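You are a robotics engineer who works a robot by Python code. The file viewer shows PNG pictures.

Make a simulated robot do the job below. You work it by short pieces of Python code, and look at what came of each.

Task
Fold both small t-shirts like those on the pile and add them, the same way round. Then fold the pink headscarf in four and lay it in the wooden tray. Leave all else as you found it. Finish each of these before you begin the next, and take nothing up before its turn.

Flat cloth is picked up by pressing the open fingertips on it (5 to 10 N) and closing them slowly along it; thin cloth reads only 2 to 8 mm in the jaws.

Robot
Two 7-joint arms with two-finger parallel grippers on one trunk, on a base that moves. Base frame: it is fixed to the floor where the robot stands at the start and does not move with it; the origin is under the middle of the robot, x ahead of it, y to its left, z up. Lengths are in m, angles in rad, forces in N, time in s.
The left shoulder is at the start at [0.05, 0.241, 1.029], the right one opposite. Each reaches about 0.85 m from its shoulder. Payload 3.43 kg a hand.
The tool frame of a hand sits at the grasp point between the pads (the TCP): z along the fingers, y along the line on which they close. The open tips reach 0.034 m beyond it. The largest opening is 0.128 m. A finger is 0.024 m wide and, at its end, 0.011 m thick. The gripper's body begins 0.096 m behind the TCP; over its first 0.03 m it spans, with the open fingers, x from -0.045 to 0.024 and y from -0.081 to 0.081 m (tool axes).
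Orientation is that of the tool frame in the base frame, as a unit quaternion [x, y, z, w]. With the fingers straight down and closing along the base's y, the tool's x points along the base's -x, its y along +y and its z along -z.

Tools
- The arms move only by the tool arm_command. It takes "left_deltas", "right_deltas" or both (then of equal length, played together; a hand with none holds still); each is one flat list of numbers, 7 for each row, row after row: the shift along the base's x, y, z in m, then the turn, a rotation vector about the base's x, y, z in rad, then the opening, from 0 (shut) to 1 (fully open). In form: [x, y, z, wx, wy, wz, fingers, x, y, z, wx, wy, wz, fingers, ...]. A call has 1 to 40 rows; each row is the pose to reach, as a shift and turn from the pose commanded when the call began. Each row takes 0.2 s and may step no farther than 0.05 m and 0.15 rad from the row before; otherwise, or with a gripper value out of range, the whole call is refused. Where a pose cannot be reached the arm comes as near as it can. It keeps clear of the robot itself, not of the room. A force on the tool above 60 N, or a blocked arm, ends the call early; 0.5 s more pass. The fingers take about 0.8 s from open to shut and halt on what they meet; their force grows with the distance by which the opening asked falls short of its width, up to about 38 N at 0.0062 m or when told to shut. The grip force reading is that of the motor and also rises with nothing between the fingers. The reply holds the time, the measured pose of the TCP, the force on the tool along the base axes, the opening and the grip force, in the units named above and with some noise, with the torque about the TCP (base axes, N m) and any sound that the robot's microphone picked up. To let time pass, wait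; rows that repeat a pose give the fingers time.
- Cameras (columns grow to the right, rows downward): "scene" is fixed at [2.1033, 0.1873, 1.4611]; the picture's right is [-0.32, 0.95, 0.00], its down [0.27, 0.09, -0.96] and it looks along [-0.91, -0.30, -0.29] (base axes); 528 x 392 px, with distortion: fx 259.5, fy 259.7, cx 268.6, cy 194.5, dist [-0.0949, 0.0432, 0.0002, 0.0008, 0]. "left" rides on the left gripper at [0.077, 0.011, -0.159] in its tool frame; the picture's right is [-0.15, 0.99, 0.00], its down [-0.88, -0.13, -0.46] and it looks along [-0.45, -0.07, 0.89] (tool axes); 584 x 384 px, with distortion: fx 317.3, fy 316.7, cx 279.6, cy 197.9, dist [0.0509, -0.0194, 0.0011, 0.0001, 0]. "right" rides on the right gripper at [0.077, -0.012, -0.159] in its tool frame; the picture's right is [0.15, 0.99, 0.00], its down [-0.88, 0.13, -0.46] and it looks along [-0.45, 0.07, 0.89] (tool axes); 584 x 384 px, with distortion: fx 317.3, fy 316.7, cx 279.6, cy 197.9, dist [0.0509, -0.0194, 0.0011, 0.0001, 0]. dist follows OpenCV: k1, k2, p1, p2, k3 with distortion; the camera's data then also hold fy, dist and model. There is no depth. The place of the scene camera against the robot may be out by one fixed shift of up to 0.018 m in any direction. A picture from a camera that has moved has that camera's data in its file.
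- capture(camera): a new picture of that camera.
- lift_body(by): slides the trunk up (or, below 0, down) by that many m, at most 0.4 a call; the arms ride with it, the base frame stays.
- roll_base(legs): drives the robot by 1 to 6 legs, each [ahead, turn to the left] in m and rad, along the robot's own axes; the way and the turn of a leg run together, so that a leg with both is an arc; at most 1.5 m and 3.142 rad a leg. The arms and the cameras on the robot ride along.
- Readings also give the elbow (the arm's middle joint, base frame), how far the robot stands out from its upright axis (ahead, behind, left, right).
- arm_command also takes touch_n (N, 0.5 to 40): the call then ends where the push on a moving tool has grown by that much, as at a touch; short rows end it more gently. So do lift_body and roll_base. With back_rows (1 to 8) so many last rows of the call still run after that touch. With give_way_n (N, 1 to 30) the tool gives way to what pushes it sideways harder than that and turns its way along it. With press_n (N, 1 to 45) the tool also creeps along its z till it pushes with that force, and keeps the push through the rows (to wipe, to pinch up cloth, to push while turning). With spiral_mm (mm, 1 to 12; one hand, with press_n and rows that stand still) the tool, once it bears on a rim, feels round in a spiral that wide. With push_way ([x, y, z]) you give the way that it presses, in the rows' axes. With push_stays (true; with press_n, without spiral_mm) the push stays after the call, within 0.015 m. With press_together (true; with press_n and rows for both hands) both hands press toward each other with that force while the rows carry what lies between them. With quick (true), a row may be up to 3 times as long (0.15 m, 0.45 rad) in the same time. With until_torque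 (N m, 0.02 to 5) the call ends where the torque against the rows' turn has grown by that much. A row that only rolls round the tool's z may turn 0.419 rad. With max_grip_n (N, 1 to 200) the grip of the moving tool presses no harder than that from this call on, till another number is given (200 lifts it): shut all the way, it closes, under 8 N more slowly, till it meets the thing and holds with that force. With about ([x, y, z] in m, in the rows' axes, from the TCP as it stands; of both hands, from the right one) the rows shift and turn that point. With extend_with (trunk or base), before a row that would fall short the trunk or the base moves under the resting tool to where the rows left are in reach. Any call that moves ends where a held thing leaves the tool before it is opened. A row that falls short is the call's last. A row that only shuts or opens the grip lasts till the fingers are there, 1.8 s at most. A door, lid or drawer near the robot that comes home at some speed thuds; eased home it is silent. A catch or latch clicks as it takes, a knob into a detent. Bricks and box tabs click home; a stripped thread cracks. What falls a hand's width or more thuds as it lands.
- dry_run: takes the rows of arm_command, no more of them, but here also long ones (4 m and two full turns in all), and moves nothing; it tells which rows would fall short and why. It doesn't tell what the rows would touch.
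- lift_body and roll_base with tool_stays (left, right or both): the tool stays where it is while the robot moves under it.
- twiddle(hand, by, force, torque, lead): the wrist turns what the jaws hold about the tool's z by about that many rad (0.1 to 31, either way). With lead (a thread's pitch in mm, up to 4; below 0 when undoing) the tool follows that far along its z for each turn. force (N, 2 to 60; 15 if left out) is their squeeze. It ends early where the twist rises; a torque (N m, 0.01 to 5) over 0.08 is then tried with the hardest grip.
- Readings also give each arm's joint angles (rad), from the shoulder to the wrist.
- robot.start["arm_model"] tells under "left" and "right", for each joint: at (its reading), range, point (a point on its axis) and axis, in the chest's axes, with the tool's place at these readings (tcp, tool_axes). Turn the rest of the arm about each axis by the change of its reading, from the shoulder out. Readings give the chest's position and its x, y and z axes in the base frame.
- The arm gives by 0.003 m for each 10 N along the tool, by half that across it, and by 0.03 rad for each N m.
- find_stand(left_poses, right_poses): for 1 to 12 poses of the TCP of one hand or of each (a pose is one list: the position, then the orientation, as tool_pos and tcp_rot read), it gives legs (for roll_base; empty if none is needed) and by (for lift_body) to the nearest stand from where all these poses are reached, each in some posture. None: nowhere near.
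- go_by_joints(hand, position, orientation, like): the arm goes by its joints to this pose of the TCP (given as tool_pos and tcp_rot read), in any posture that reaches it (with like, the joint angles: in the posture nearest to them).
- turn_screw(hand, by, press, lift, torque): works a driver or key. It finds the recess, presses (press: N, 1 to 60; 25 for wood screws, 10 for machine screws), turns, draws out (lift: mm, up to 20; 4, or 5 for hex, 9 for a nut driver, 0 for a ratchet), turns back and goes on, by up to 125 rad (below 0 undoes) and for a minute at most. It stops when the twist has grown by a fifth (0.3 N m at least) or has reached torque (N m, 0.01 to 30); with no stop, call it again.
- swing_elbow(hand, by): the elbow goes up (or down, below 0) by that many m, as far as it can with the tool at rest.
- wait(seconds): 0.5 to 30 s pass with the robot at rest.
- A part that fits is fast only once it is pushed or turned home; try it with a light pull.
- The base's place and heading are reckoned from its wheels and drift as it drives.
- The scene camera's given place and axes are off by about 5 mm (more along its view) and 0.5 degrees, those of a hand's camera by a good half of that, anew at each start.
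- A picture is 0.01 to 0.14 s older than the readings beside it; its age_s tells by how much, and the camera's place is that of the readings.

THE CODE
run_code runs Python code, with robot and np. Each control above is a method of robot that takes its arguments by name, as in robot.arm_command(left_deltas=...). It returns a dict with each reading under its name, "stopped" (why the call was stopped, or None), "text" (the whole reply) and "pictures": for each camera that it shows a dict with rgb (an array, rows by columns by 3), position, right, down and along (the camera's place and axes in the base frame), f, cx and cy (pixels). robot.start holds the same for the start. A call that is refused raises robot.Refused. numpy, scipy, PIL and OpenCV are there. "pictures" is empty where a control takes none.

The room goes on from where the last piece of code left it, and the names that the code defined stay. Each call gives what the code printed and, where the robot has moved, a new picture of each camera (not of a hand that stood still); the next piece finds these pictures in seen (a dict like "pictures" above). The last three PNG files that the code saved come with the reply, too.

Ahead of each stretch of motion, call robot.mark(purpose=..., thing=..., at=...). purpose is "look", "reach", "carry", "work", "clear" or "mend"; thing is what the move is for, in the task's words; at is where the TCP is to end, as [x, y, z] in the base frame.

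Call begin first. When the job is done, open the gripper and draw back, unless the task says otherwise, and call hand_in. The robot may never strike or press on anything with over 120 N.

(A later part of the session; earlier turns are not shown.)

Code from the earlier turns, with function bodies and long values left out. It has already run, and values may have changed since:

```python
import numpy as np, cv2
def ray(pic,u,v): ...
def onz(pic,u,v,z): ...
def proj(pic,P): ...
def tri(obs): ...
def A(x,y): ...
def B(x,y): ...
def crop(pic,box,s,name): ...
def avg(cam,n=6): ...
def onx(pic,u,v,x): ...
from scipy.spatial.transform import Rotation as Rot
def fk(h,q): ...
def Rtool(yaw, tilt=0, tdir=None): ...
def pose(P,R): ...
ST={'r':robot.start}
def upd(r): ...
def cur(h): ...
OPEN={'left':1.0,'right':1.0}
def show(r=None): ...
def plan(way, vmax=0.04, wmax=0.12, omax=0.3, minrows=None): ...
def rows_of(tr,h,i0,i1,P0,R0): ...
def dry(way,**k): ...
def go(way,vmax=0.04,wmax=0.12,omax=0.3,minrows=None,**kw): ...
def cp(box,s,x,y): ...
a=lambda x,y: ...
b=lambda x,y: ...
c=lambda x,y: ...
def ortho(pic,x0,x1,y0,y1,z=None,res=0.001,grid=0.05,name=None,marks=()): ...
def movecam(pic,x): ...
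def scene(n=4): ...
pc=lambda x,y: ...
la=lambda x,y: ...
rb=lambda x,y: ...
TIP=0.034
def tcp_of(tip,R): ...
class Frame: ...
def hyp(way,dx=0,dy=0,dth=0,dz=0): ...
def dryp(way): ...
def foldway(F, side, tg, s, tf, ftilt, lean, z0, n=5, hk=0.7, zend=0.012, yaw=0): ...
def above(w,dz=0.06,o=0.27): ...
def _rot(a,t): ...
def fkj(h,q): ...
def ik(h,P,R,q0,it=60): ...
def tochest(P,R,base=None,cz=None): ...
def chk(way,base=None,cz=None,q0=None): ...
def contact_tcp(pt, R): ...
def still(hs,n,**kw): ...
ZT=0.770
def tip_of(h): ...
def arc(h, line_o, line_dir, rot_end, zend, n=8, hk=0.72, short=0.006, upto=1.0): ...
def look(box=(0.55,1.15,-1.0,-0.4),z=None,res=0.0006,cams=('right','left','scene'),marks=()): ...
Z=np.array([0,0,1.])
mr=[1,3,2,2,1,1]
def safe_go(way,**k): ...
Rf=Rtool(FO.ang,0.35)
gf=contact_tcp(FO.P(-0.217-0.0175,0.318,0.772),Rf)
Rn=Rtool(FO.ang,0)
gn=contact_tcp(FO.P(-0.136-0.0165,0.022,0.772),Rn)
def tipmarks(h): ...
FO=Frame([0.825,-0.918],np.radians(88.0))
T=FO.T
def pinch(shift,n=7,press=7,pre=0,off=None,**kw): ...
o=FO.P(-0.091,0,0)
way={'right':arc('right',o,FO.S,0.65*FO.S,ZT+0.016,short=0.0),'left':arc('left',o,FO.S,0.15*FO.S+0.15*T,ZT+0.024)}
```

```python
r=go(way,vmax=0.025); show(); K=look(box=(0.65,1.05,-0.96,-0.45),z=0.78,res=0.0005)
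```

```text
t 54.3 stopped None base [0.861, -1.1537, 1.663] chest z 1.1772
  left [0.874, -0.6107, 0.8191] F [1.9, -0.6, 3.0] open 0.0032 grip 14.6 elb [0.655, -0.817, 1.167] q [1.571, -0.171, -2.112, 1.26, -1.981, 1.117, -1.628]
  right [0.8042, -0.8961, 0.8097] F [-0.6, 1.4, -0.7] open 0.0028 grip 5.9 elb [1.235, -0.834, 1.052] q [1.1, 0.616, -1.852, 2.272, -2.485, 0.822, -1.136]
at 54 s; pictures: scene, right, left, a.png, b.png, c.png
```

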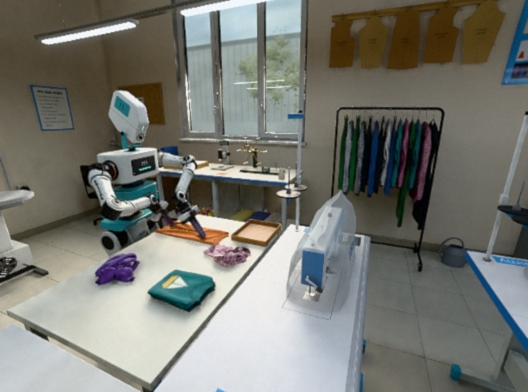

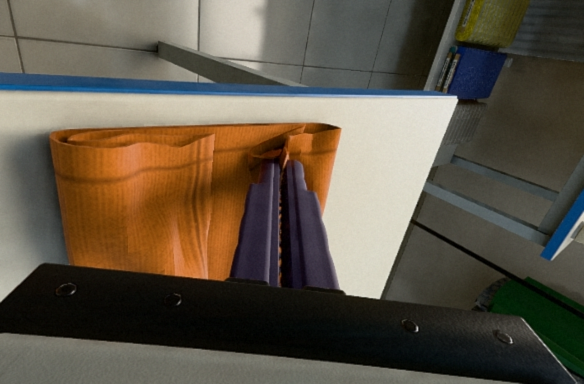

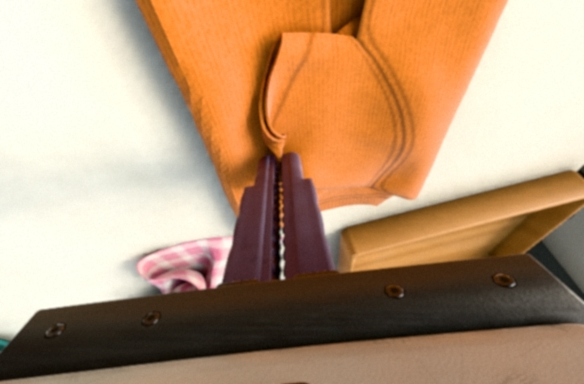

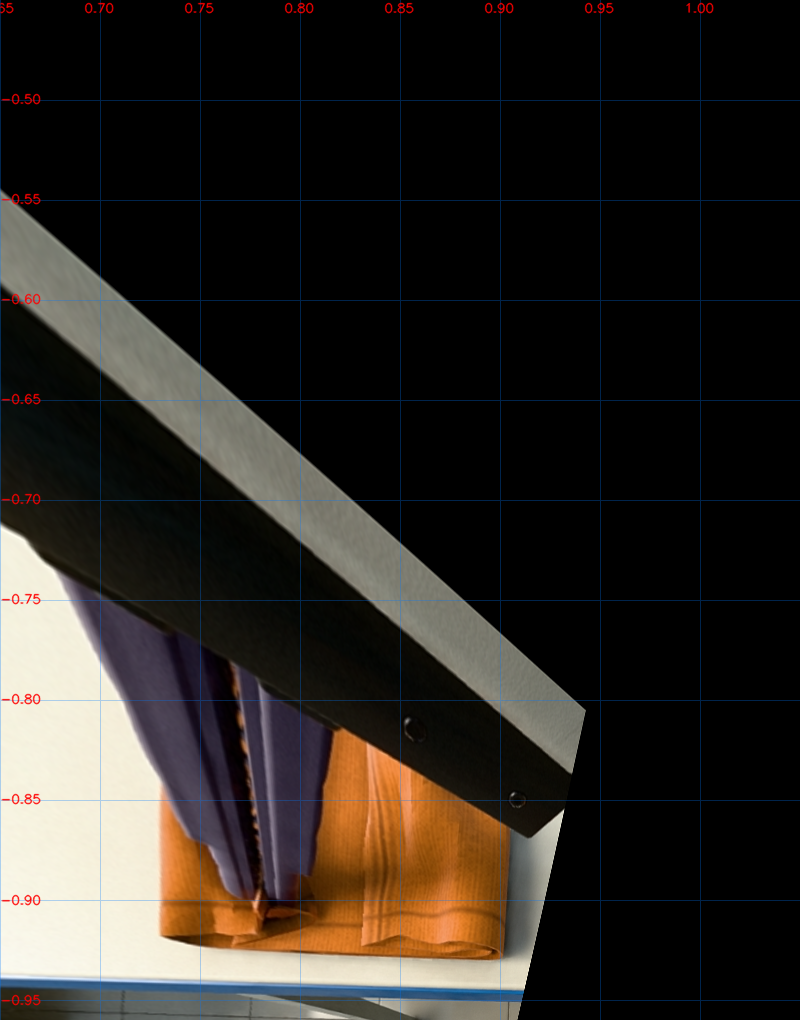

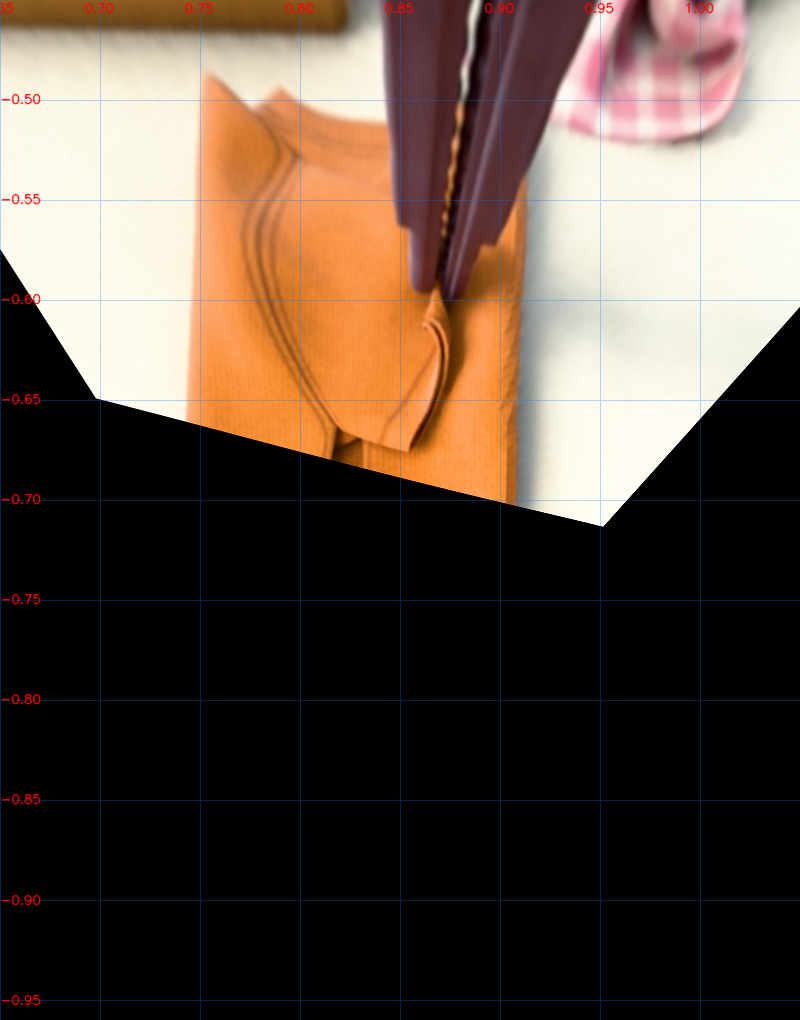

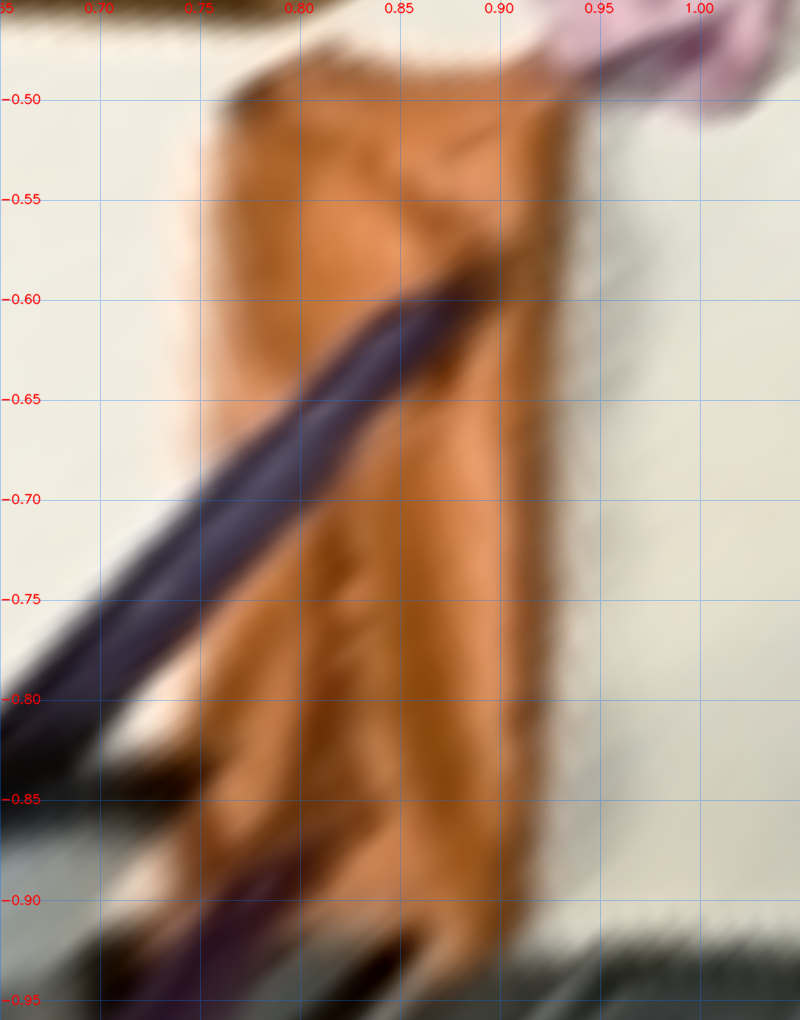

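```python
Pl,Rl=cur('left'); Pr,Rr=cur('right')
Rl2=Rot.from_rotvec(-0.2*FO.S)*Rl; Rr2=Rot.from_rotvec(-0.4*FO.S)*Rr
RhL=Rtool(FO.ang+np.pi/2,-0.42); RhR=Rtool(FO.ang-np.pi/2,-0.42)
print(RhL.apply([0,0,1]),RhR.apply([0,0,1]))
gl=contact_tcp(FO.P(-0.066,0.014,0.774),RhL); gr=contact_tcp(FO.P(0.052,0.011,0.774),RhR)
way={'right':[(Pr+0.004*T,Rr,0),(Pr+0.006*T+0.001*Z,Rr,0.16),(Pr+0.036*T+0.015*Z,Rr,0.2),(Pr+0.08*T+0.07*Z+[0,0.02,0],Rr2,0.26),(gr+[0.03,0.02,0.10],Rtool(FO.ang-1.0,-0.3),0.35),(gr+[0,0,0.06],RhR,0.35)],
     'left':[(Pl,Rl,0),(Pl+0.002*T,Rl,0.16),(Pl+0.032*T+0.010*Z,Rl2,0.2),(Pl+0.01*T+0.07*Z+[0,-0.02,0],Rl2,0.26),([0.73,-0.74,0.92],Rtool(FO.ang+0.9,-0.15),0.35),(gl+[0,0,0.06],RhL,0.35)]}
chk(way); dry(way,minrows=mr)
# the half fold itself
def halfway(g,R,n=6):
    W=[]
    for i in range(n+1):
        a=np.pi*i/n; Ri=Rot.from_rotvec(T*0.25*i/n)*R
        W.append((g+FO.S*0.19*(1-np.cos(a))+Z*(0.13*np.sin(a)+0.03*i/n),Ri,0))
    return W
hw={'left':halfway(gl,RhL),'right':halfway(gr,RhR)}
q=chk(way); chk(hw,q0=q); dryp({h:[way[h][-2],way[h][-1]]+hw[h] for h in hw})
```

```text
[ 0.4075 -0.0142 -0.9131] [-0.4075  0.0142 -0.9131]
0  r e=0.000 mg=0.24(j4) q=[ 1.1  0.6 -1.9  2.3 -2.5  0.8 -1.1] l e=0.000 mg=0.29(j2) q=[ 1.5 -0.1 -2.   1.3 -2.1  1.2 -1.7] d=0.183
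1  r e=0.000 mg=0.24(j4) q=[ 1.1  0.6 -1.9  2.3 -2.5  0.8 -1.1] l e=0.000 mg=0.30(j2) q=[ 1.4 -0.1 -1.9  1.3 -2.2  1.3 -1.7] d=0.183
2  r e=0.000 mg=0.15(j4) q=[ 1.2  0.7 -1.9  2.4 -2.4  0.8 -1.2] l e=0.000 mg=0.36(j2) q=[ 1.4 -0.  -1.8  1.3 -2.2  1.1 -1.7] d=0.195
3  r e=0.000 mg=0.13(j4) q=[ 1.5  0.6 -1.8  2.4 -1.9  1.2 -1.2] l e=0.000 mg=0.47(j2) q=[ 1.5  0.1 -1.8  1.5 -2.1  1.3 -1.6] d=0.151
4  r e=0.000 mg=0.13(j4) q=[ 1.5  0.8 -1.7  2.4 -1.6  1.2 -0.4] l e=0.000 mg=0.46(j6) q=[ 1.4  0.6 -1.5  1.8 -1.5  1.5 -1.2] d=0.236
5  r e=0.002 mg=0.00(j4) q=[ 1.3  0.7 -1.7  2.5 -2.2  1.1  0.4] l e=0.000 mg=0.08(j4) q=[ 1.2  0.9 -1.6  2.4 -1.9  1.1 -0.2] d=0.129
25 rows: right hand would fall short: row 25 (row 25: joint 4 at its end (1 is at the shoulder); short by 0.006 m and 0.052 rad; the last pose is in reach with the trunk moved by 0.05 m; with extend_with the robot looks for a place from which the rows are in reach)
0  r e=0.000 mg=0.24(j4) q=[ 1.1  0.6 -1.9  2.3 -2.5  0.8 -1.1] l e=0.000 mg=0.29(j2) q=[ 1.5 -0.1 -2.   1.3 -2.1  1.2 -1.7] d=0.183
1  r e=0.000 mg=0.24(j4) q=[ 1.1  0.6 -1.9  2.3 -2.5  0.8 -1.1] l e=0.000 mg=0.30(j2) q=[ 1.4 -0.1 -1.9  1.3 -2.2  1.3 -1.7] d=0.183
2  r e=0.000 mg=0.15(j4) q=[ 1.2  0.7 -1.9  2.4 -2.4  0.8 -1.2] l e=0.000 mg=0.36(j2) q=[ 1.4 -0.  -1.8  1.3 -2.2  1.1 -1.7] d=0.195
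3  r e=0.000 mg=0.13(j4) q=[ 1.5  0.6 -1.8  2.4 -1.9  1.2 -1.2] l e=0.000 mg=0.47(j2) q=[ 1.5  0.1 -1.8  1.5 -2.1  1.3 -1.6] d=0.151
4  r e=0.000 mg=0.13(j4) q=[ 1.5  0.8 -1.7  2.4 -1.6  1.2 -0.4] l e=0.000 mg=0.46(j6) q=[ 1.4  0.6 -1.5  1.8 -1.5  1.5 -1.2] d=0.236
5  r e=0.002 mg=0.00(j4) q=[ 1.3  0.7 -1.7  2.5 -2.2  1.1  0.4] l e=0.000 mg=0.08(j4) q=[ 1.2  0.9 -1.6  2.4 -1.9  1.1 -0.2] d=0.129
0  l e=0.000 mg=0.18(j4) q=[ 1.   0.9 -1.6  2.3 -2.   1.  -0.3] r e=0.000 mg=0.11(j4) q=[ 1.1  0.7 -1.8  2.4 -2.4  1.1  0.4] d=0.129
1  l e=0.000 mg=0.12(j4) q=[ 1.2  0.9 -1.5  2.4 -1.9  1.1 -0.2] r e=0.000 mg=0.03(j4) q=[ 1.3  0.8 -1.7  2.5 -2.1  1.1  0.3] d=0.129
2  l e=0.000 mg=0.30(j4) q=[ 1.3  0.8 -1.4  2.2 -1.6  1.2 -0.4] r e=0.000 mg=0.17(j4) q=[ 1.5  0.8 -1.6  2.3 -1.8  1.1  0.1] d=0.129
3  l e=0.000 mg=0.64(j4) q=[ 1.4  0.7 -1.4  1.9 -1.6  1.2 -0.6] r e=0.000 mg=0.46(j4) q=[ 1.6  0.8 -1.6  2.1 -1.6  1.1 -0.2] d=0.129
4  l e=0.000 mg=0.77(j6) q=[ 1.4  0.5 -1.4  1.5 -1.5  1.2 -0.8] r e=0.000 mg=0.81(j4) q=[ 1.5  0.7 -1.6  1.7 -1.6  1.1 -0.5] d=0.129
5  l e=0.000 mg=0.73(j2) q=[ 1.4  0.3 -1.4  1.1 -1.5  1.2 -1.1] r e=0.000 mg=0.95(j2) q=[ 1.4  0.6 -1.6  1.4 -1.6  1.  -0.7] d=0.129
6  l e=0.000 mg=0.63(j2) q=[ 1.3  0.2 -1.4  0.9 -1.6  1.1 -1.2] r e=0.000 mg=0.88(j2) q=[ 1.3  0.5 -1.6  1.2 -1.6  0.9 -0.8] d=0.129
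right hand would fall short: row 2 (row 2: joint 4 at its end (1 is at the shoulder); short by 0.005 m and 0.052 rad; another posture of the arm reaches the last pose; with extend_with the robot looks for a place from which the rows are in reach)
at 54 s; pictures: scene
```

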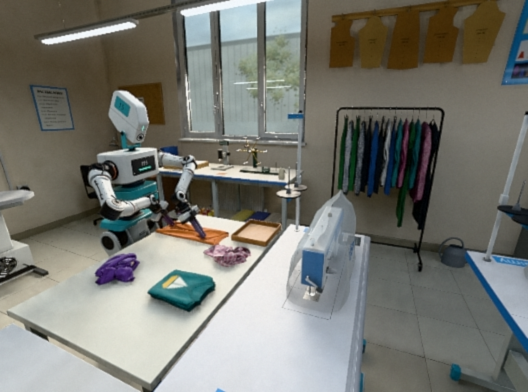

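```python
RhL=Rtool(FO.ang+np.pi/2,-0.45); RhR=Rtool(FO.ang-np.pi/2,-0.3)
gl=contact_tcp(FO.P(-0.066,0.014,0.774),RhL); gr=contact_tcp(FO.P(0.056,0.011,0.774),RhR)
way['right'][4]=(gr+[0.03,0.025,0.09],Rtool(FO.ang-1.0,-0.22),0.35); way['right'][5]=(gr+[0,0.003,0.05],RhR,0.35); way['left'][5]=(gl+[0,0.003,0.05],RhL,0.35)
robot.mark(purpose='reach',thing='orange t-shirt, hem',at=list(map(float,gr)))
if safe_go(way,minrows=mr): show(); K=look(box=(0.65,1.05,-0.98,-0.45),z=0.778,res=0.0005,marks=tipmarks('left')+tipmarks('right'))
```

```text
25 rows: every row is in reach
t 60.0 stopped None base [0.8611, -1.1537, 1.663] chest z 1.1776
  left [0.7532, -0.8982, 0.859] F [0.8, 0.5, -0.5] open 0.0451 grip 0.2 elb [0.365, -0.938, 1.159] q [1.518, 0.892, -1.986, 2.414, -1.881, 0.848, -0.143]
  right [0.8832, -0.9054, 0.8593] F [-1.2, -0.7, 1.4] open 0.0455 grip 0.1 elb [1.237, -0.815, 1.103] q [1.295, 0.632, -1.744, 2.461, -2.094, 1.269, 0.433]
at 60 s; pictures: scene, right, left, a.png, b.png, c.png
```

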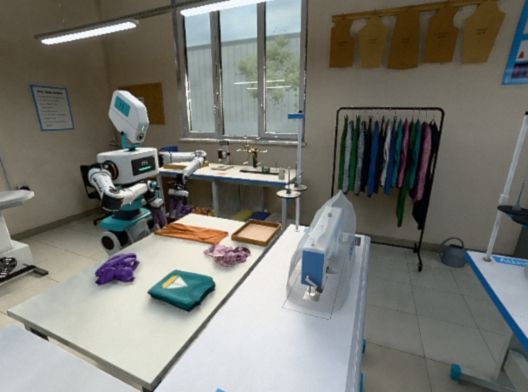

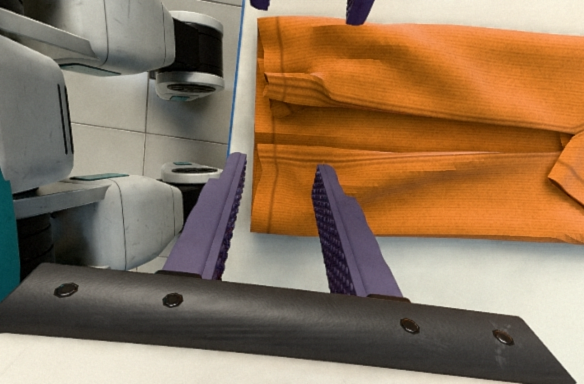

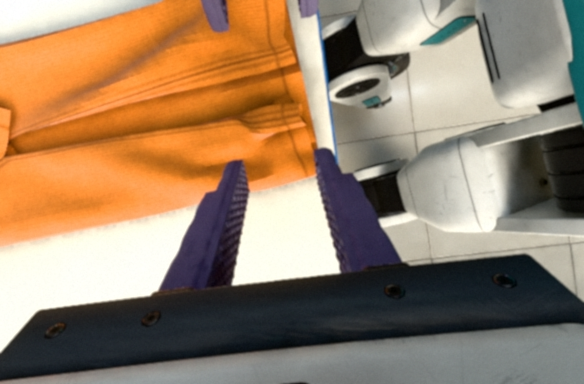

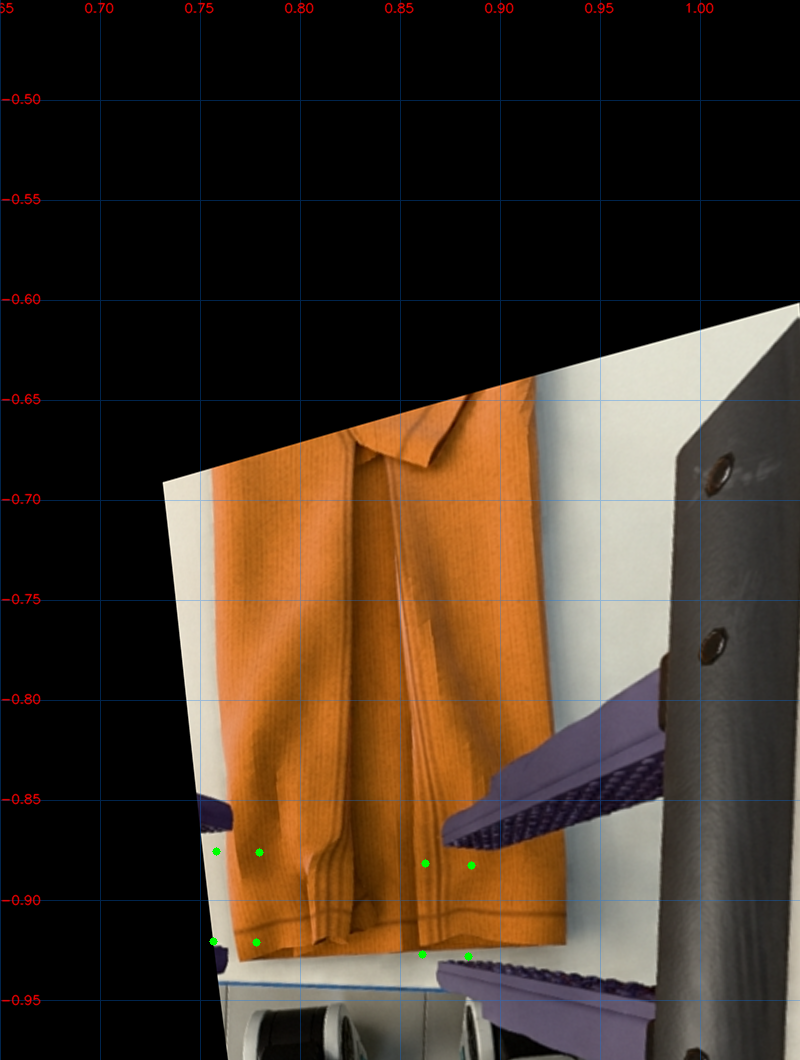

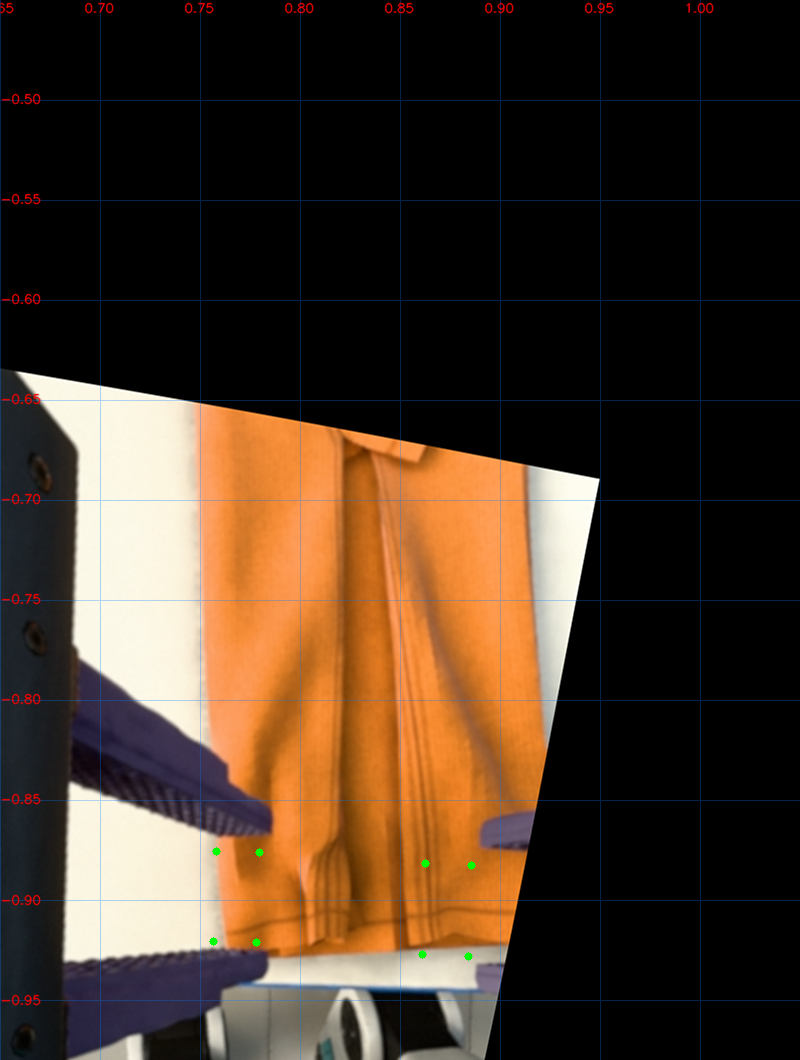

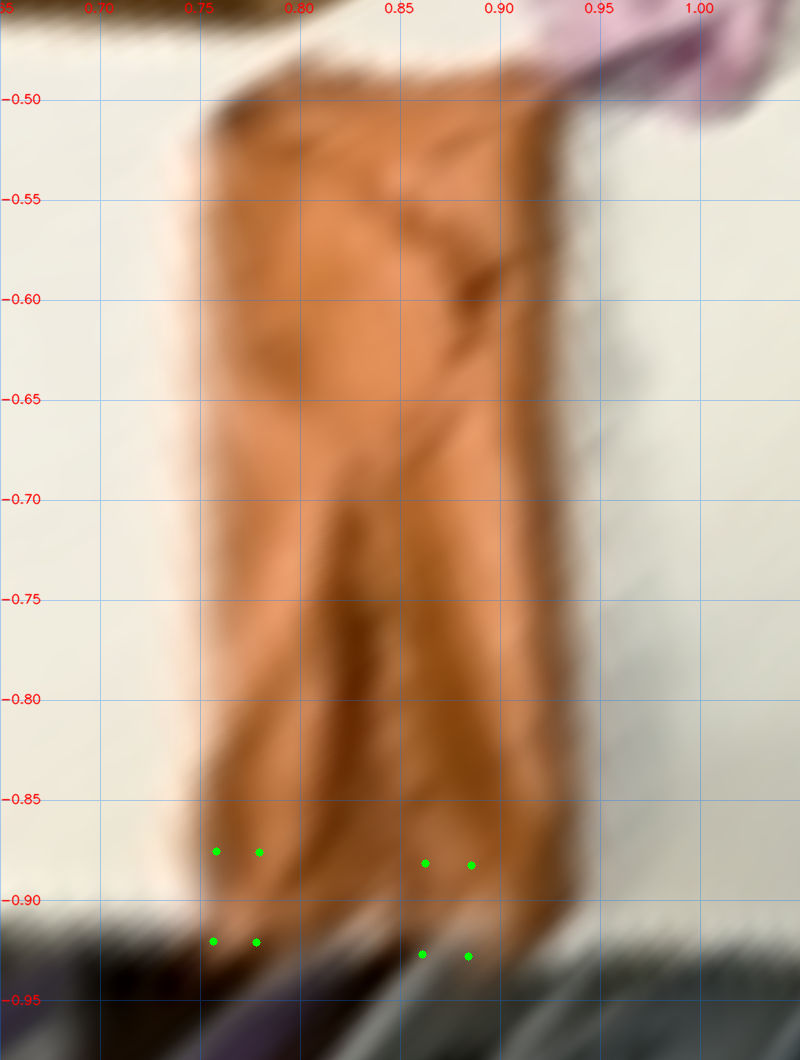

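```python
FO=Frame([0.848,-0.9255],np.radians(91.8)); T=FO.T
RhL=Rot.from_rotvec(0.06*T)*Rtool(FO.ang+np.pi/2,-0.42); RhR=Rot.from_rotvec(0.05*T)*Rtool(FO.ang-np.pi/2,-0.2)
gl=contact_tcp(FO.P(-0.064,0.018,0.774),RhL); gr=contact_tcp(FO.P(0.064,0.018,0.774),RhR)
way={'left':[(gl+0.025*Z,RhL,0.35),(gl+0.008*Z,RhL,0.35)],'right':[(gr+0.025*Z,RhR,0.35),(gr+0.008*Z,RhR,0.35)]}
if safe_go(way,vmax=0.02): show(); K=look(box=(0.7,1.0,-0.98,-0.75),z=0.776,res=0.0004,cams=('right','left'),marks=tipmarks('left')+tipmarks('right'))
```

```text
3 rows: every row is in reach
t 61.1 stopped None base [0.8611, -1.1537, 1.663] chest z 1.1785
  left [0.7774, -0.9122, 0.8155] F [-0.2, 1.7, 1.0] open 0.0451 grip 0.0 elb [0.394, -0.913, 1.118] q [1.351, 0.754, -2.025, 2.409, -2.279, 0.902, 0.187]
  right [0.9093, -0.908, 0.8161] F [-0.3, -1.5, -0.6] open 0.0455 grip 0.1 elb [1.24, -0.822, 1.087] q [1.236, 0.641, -1.868, 2.435, -2.248, 1.293, 0.365]
at 61 s; pictures: scene, right, left, a.png, b.png
```

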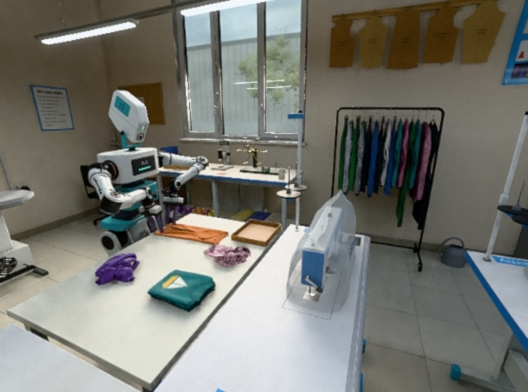

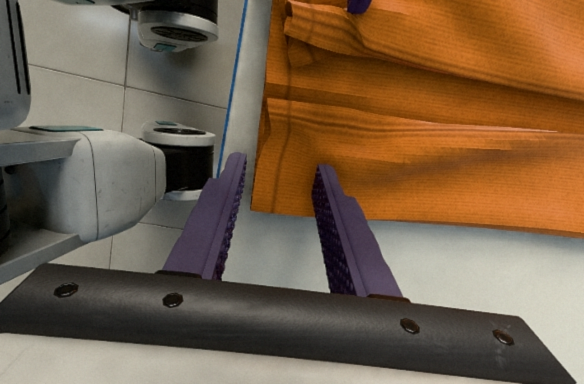

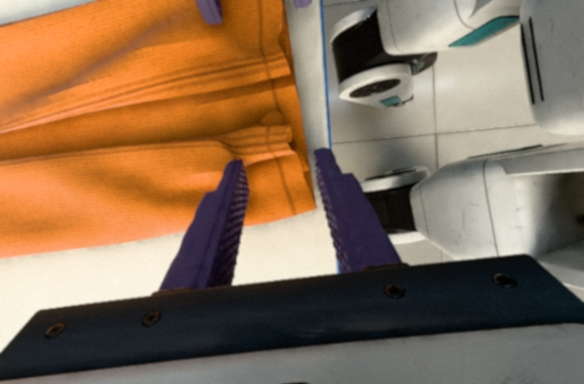

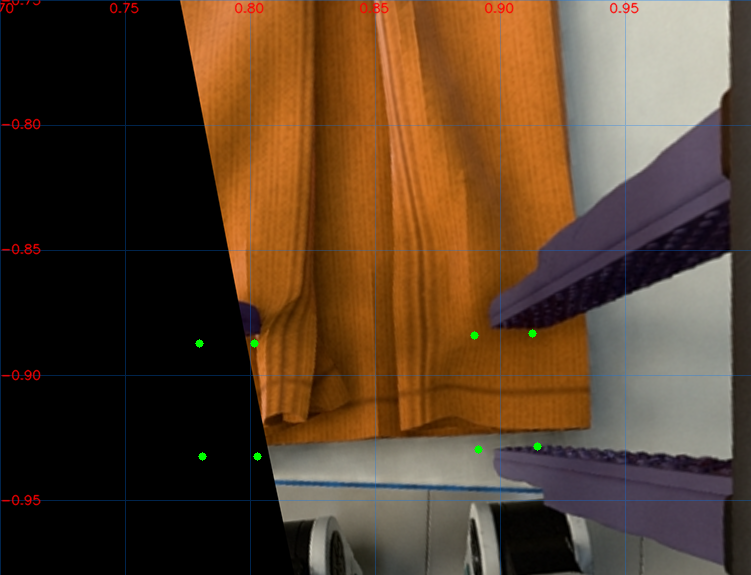

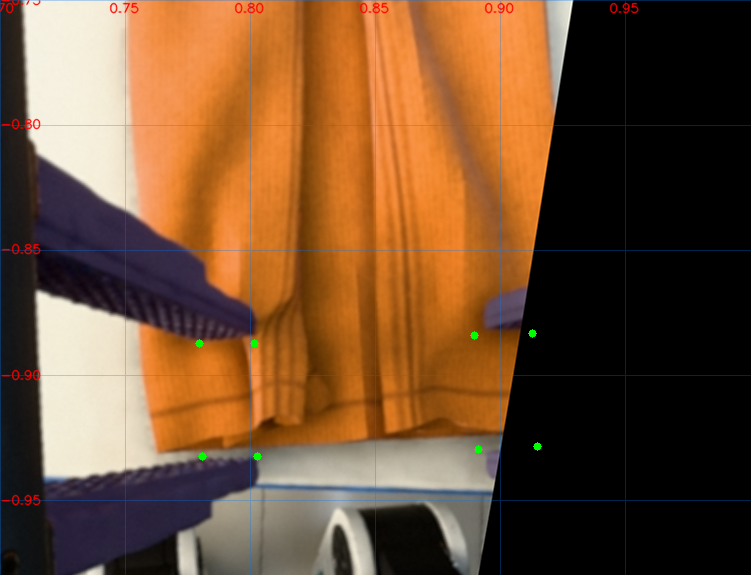

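```python
robot.mark(purpose='work',thing='orange t-shirt, fold hem up to the shoulders',at=list(map(float,FO.P(0.06,0.39,0.83))))
pinch({'left':0.019*FO.S,'right':0.019*FO.S},n=8,pre=4,off={'left':[0,0,-0.002],'right':[0,0.001,-0.002]}); show()
print(FO.inv(tip_of('left')),FO.inv(tip_of('right')),tip_of('left'),tip_of('right'))
```

```text
t 68.9 stopped None base [0.8611, -1.1537, 1.663] chest z 1.1785
  left [0.7779, -0.8933, 0.8079] F [-0.4, 0.7, 4.6] open 0.0042 grip 37.7 elb [0.397, -0.909, 1.118] q [1.354, 0.74, -2.016, 2.339, -2.227, 0.867, 0.117]
  right [0.9087, -0.8892, 0.8085] F [-0.5, -2.5, 8.0] open 0.0063 grip 19.9 elb [1.244, -0.824, 1.089] q [1.237, 0.653, -1.859, 2.374, -2.225, 1.258, 0.297]
[-0.0552  0.0362] [0.0549 0.0362] [ 0.7917 -0.8911  0.7769] [ 0.9017 -0.8876  0.7753]
at 69 s; pictures: scene, right, left
```

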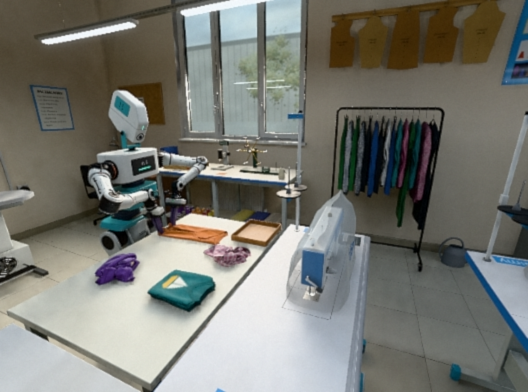

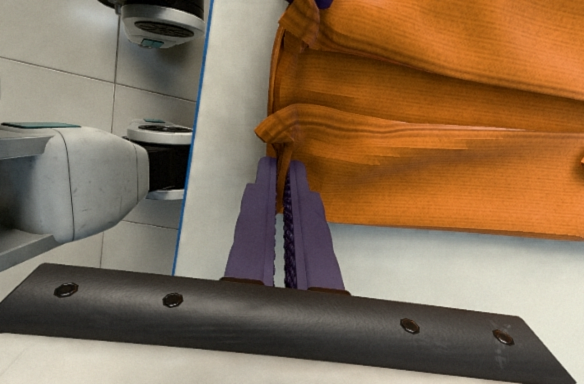

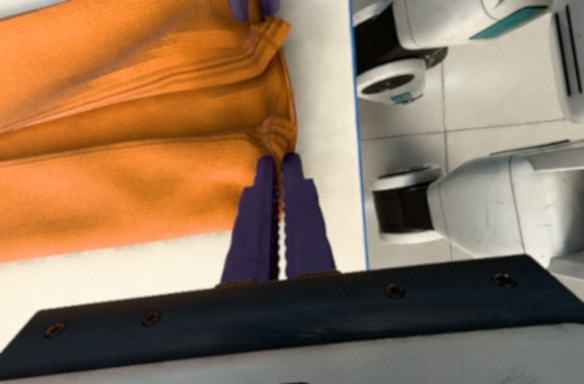

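```python
o=FO.P(0,0.212,0)
for rot in (0.0,0.1,0.2):
    way={h:arc(h,o,T,rot*T,ZT+0.03,n=10,hk=0.8,short=0.0) for h in('left','right')}
    if safe_go(way,vmax=0.03): break
show(); K=look(box=(0.68,1.02,-0.8,-0.42),z=0.79,res=0.0004)
```

```text
17 rows: every row is in reach
t 72.8 stopped None base [0.8611, -1.1537, 1.663] chest z 1.1772
  left [0.7656, -0.5414, 0.8275] F [0.0, 0.3, 0.4] open 0.0042 grip 38.1 elb [0.555, -0.826, 1.111] q [1.361, 0.164, -1.648, 0.709, -1.241, 1.112, -1.216]
  right [0.8978, -0.5365, 0.8305] F [-0.9, 0.4, -2.0] open 0.0063 grip 20.1 elb [1.131, -0.779, 1.112] q [1.354, 0.276, -1.557, 0.913, -1.58, 1.237, -0.908]
at 73 s; pictures: scene, right, left, a.png, b.png, c.png
```

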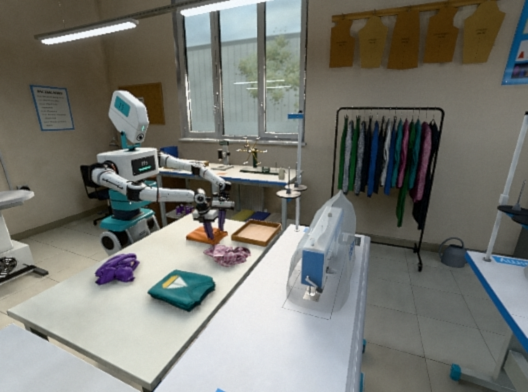

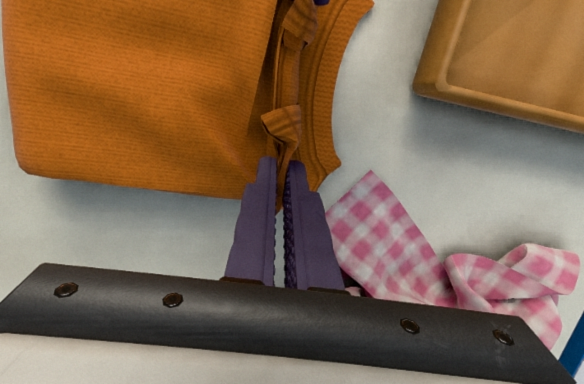

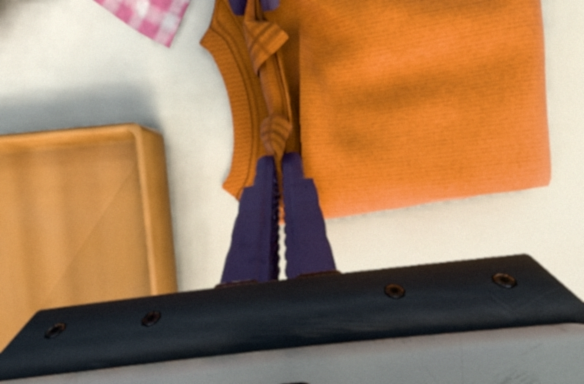

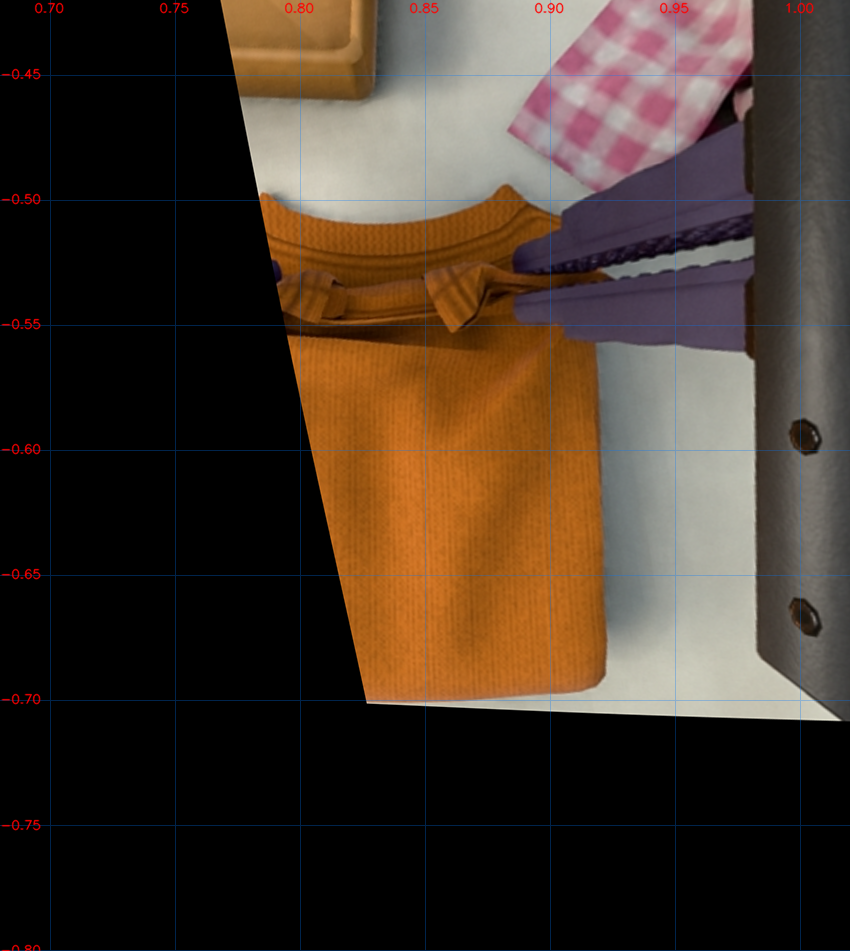

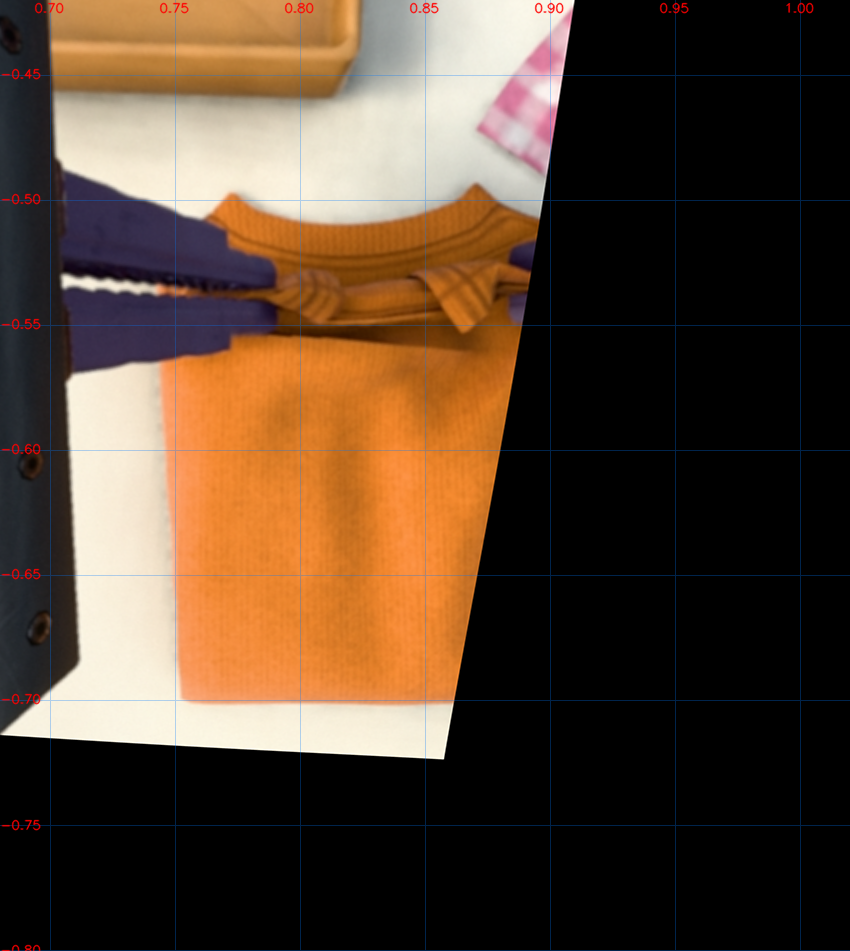

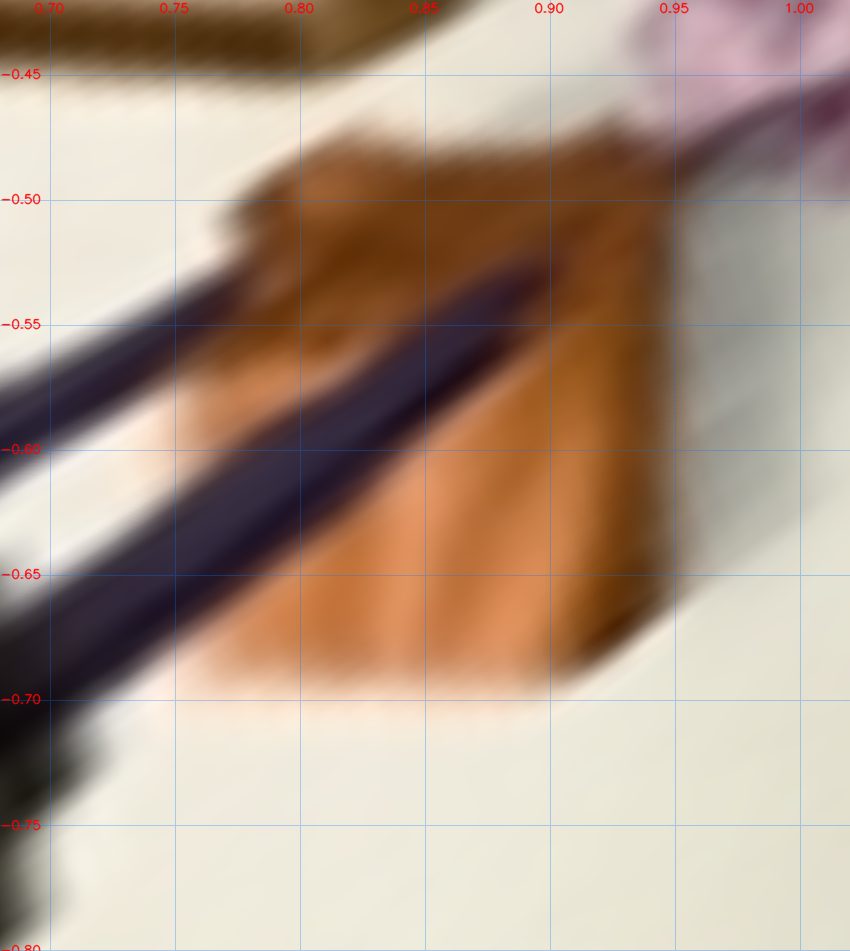

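```python
Pl,Rl=cur('left'); Pr,Rr=cur('right'); S=FO.S
Rl2=Rot.from_rotvec(0.15*T)*Rl; Rr2=Rot.from_rotvec(0.15*T)*Rr
Rg=Rtool(FO.ang-np.pi/2,0)
way={'left':[(Pl+0.002*Z,Rl,0.2),(Pl+0.036*S+0.012*Z,Rl2,0.22),(Pl+0.03*S+0.07*Z,Rl2,0.3),([0.60,-0.70,0.98],Rtool(FO.ang-0.3,0.1),0.6),([0.56,-0.80,1.00],Rtool(FO.ang-0.8,0.25),1.0)],
     'right':[(Pr+0.002*Z,Rr,0.2),(Pr+0.036*S+0.012*Z,Rr2,0.22),(Pr+0.03*S+0.07*Z,Rr2,0.3),([0.87,-0.62,0.93],Rg,0.5),([0.84,-0.67,0.90],Rg,0.55)]}
robot.mark(purpose='clear',thing='orange t-shirt',at=[0.84,-0.67,0.90])
if safe_go(way,minrows=[3,3,2,1,1]): show(); K=look(box=(0.68,1.02,-0.8,-0.42),z=0.79,res=0.0004)
```

```text
28 rows: every row is in reach
t 81.4 stopped None base [0.8611, -1.1537, 1.663] chest z 1.1779
  left [0.5612, -0.8022, 1.0003] F [-0.4, 1.3, 1.1] open 0.1277 grip 0.0 elb [0.321, -1.041, 1.111] q [0.892, 1.183, -0.604, 2.262, -1.588, 1.71, -3.009]
  right [0.8402, -0.6696, 0.9004] F [-1.3, -0.1, -0.2] open 0.07 grip 0.0 elb [1.12, -0.771, 1.165] q [1.532, 0.241, -1.649, 1.435, -1.593, 1.485, -0.318]
at 81 s; pictures: scene, right, left, a.png, b.png, c.png
```

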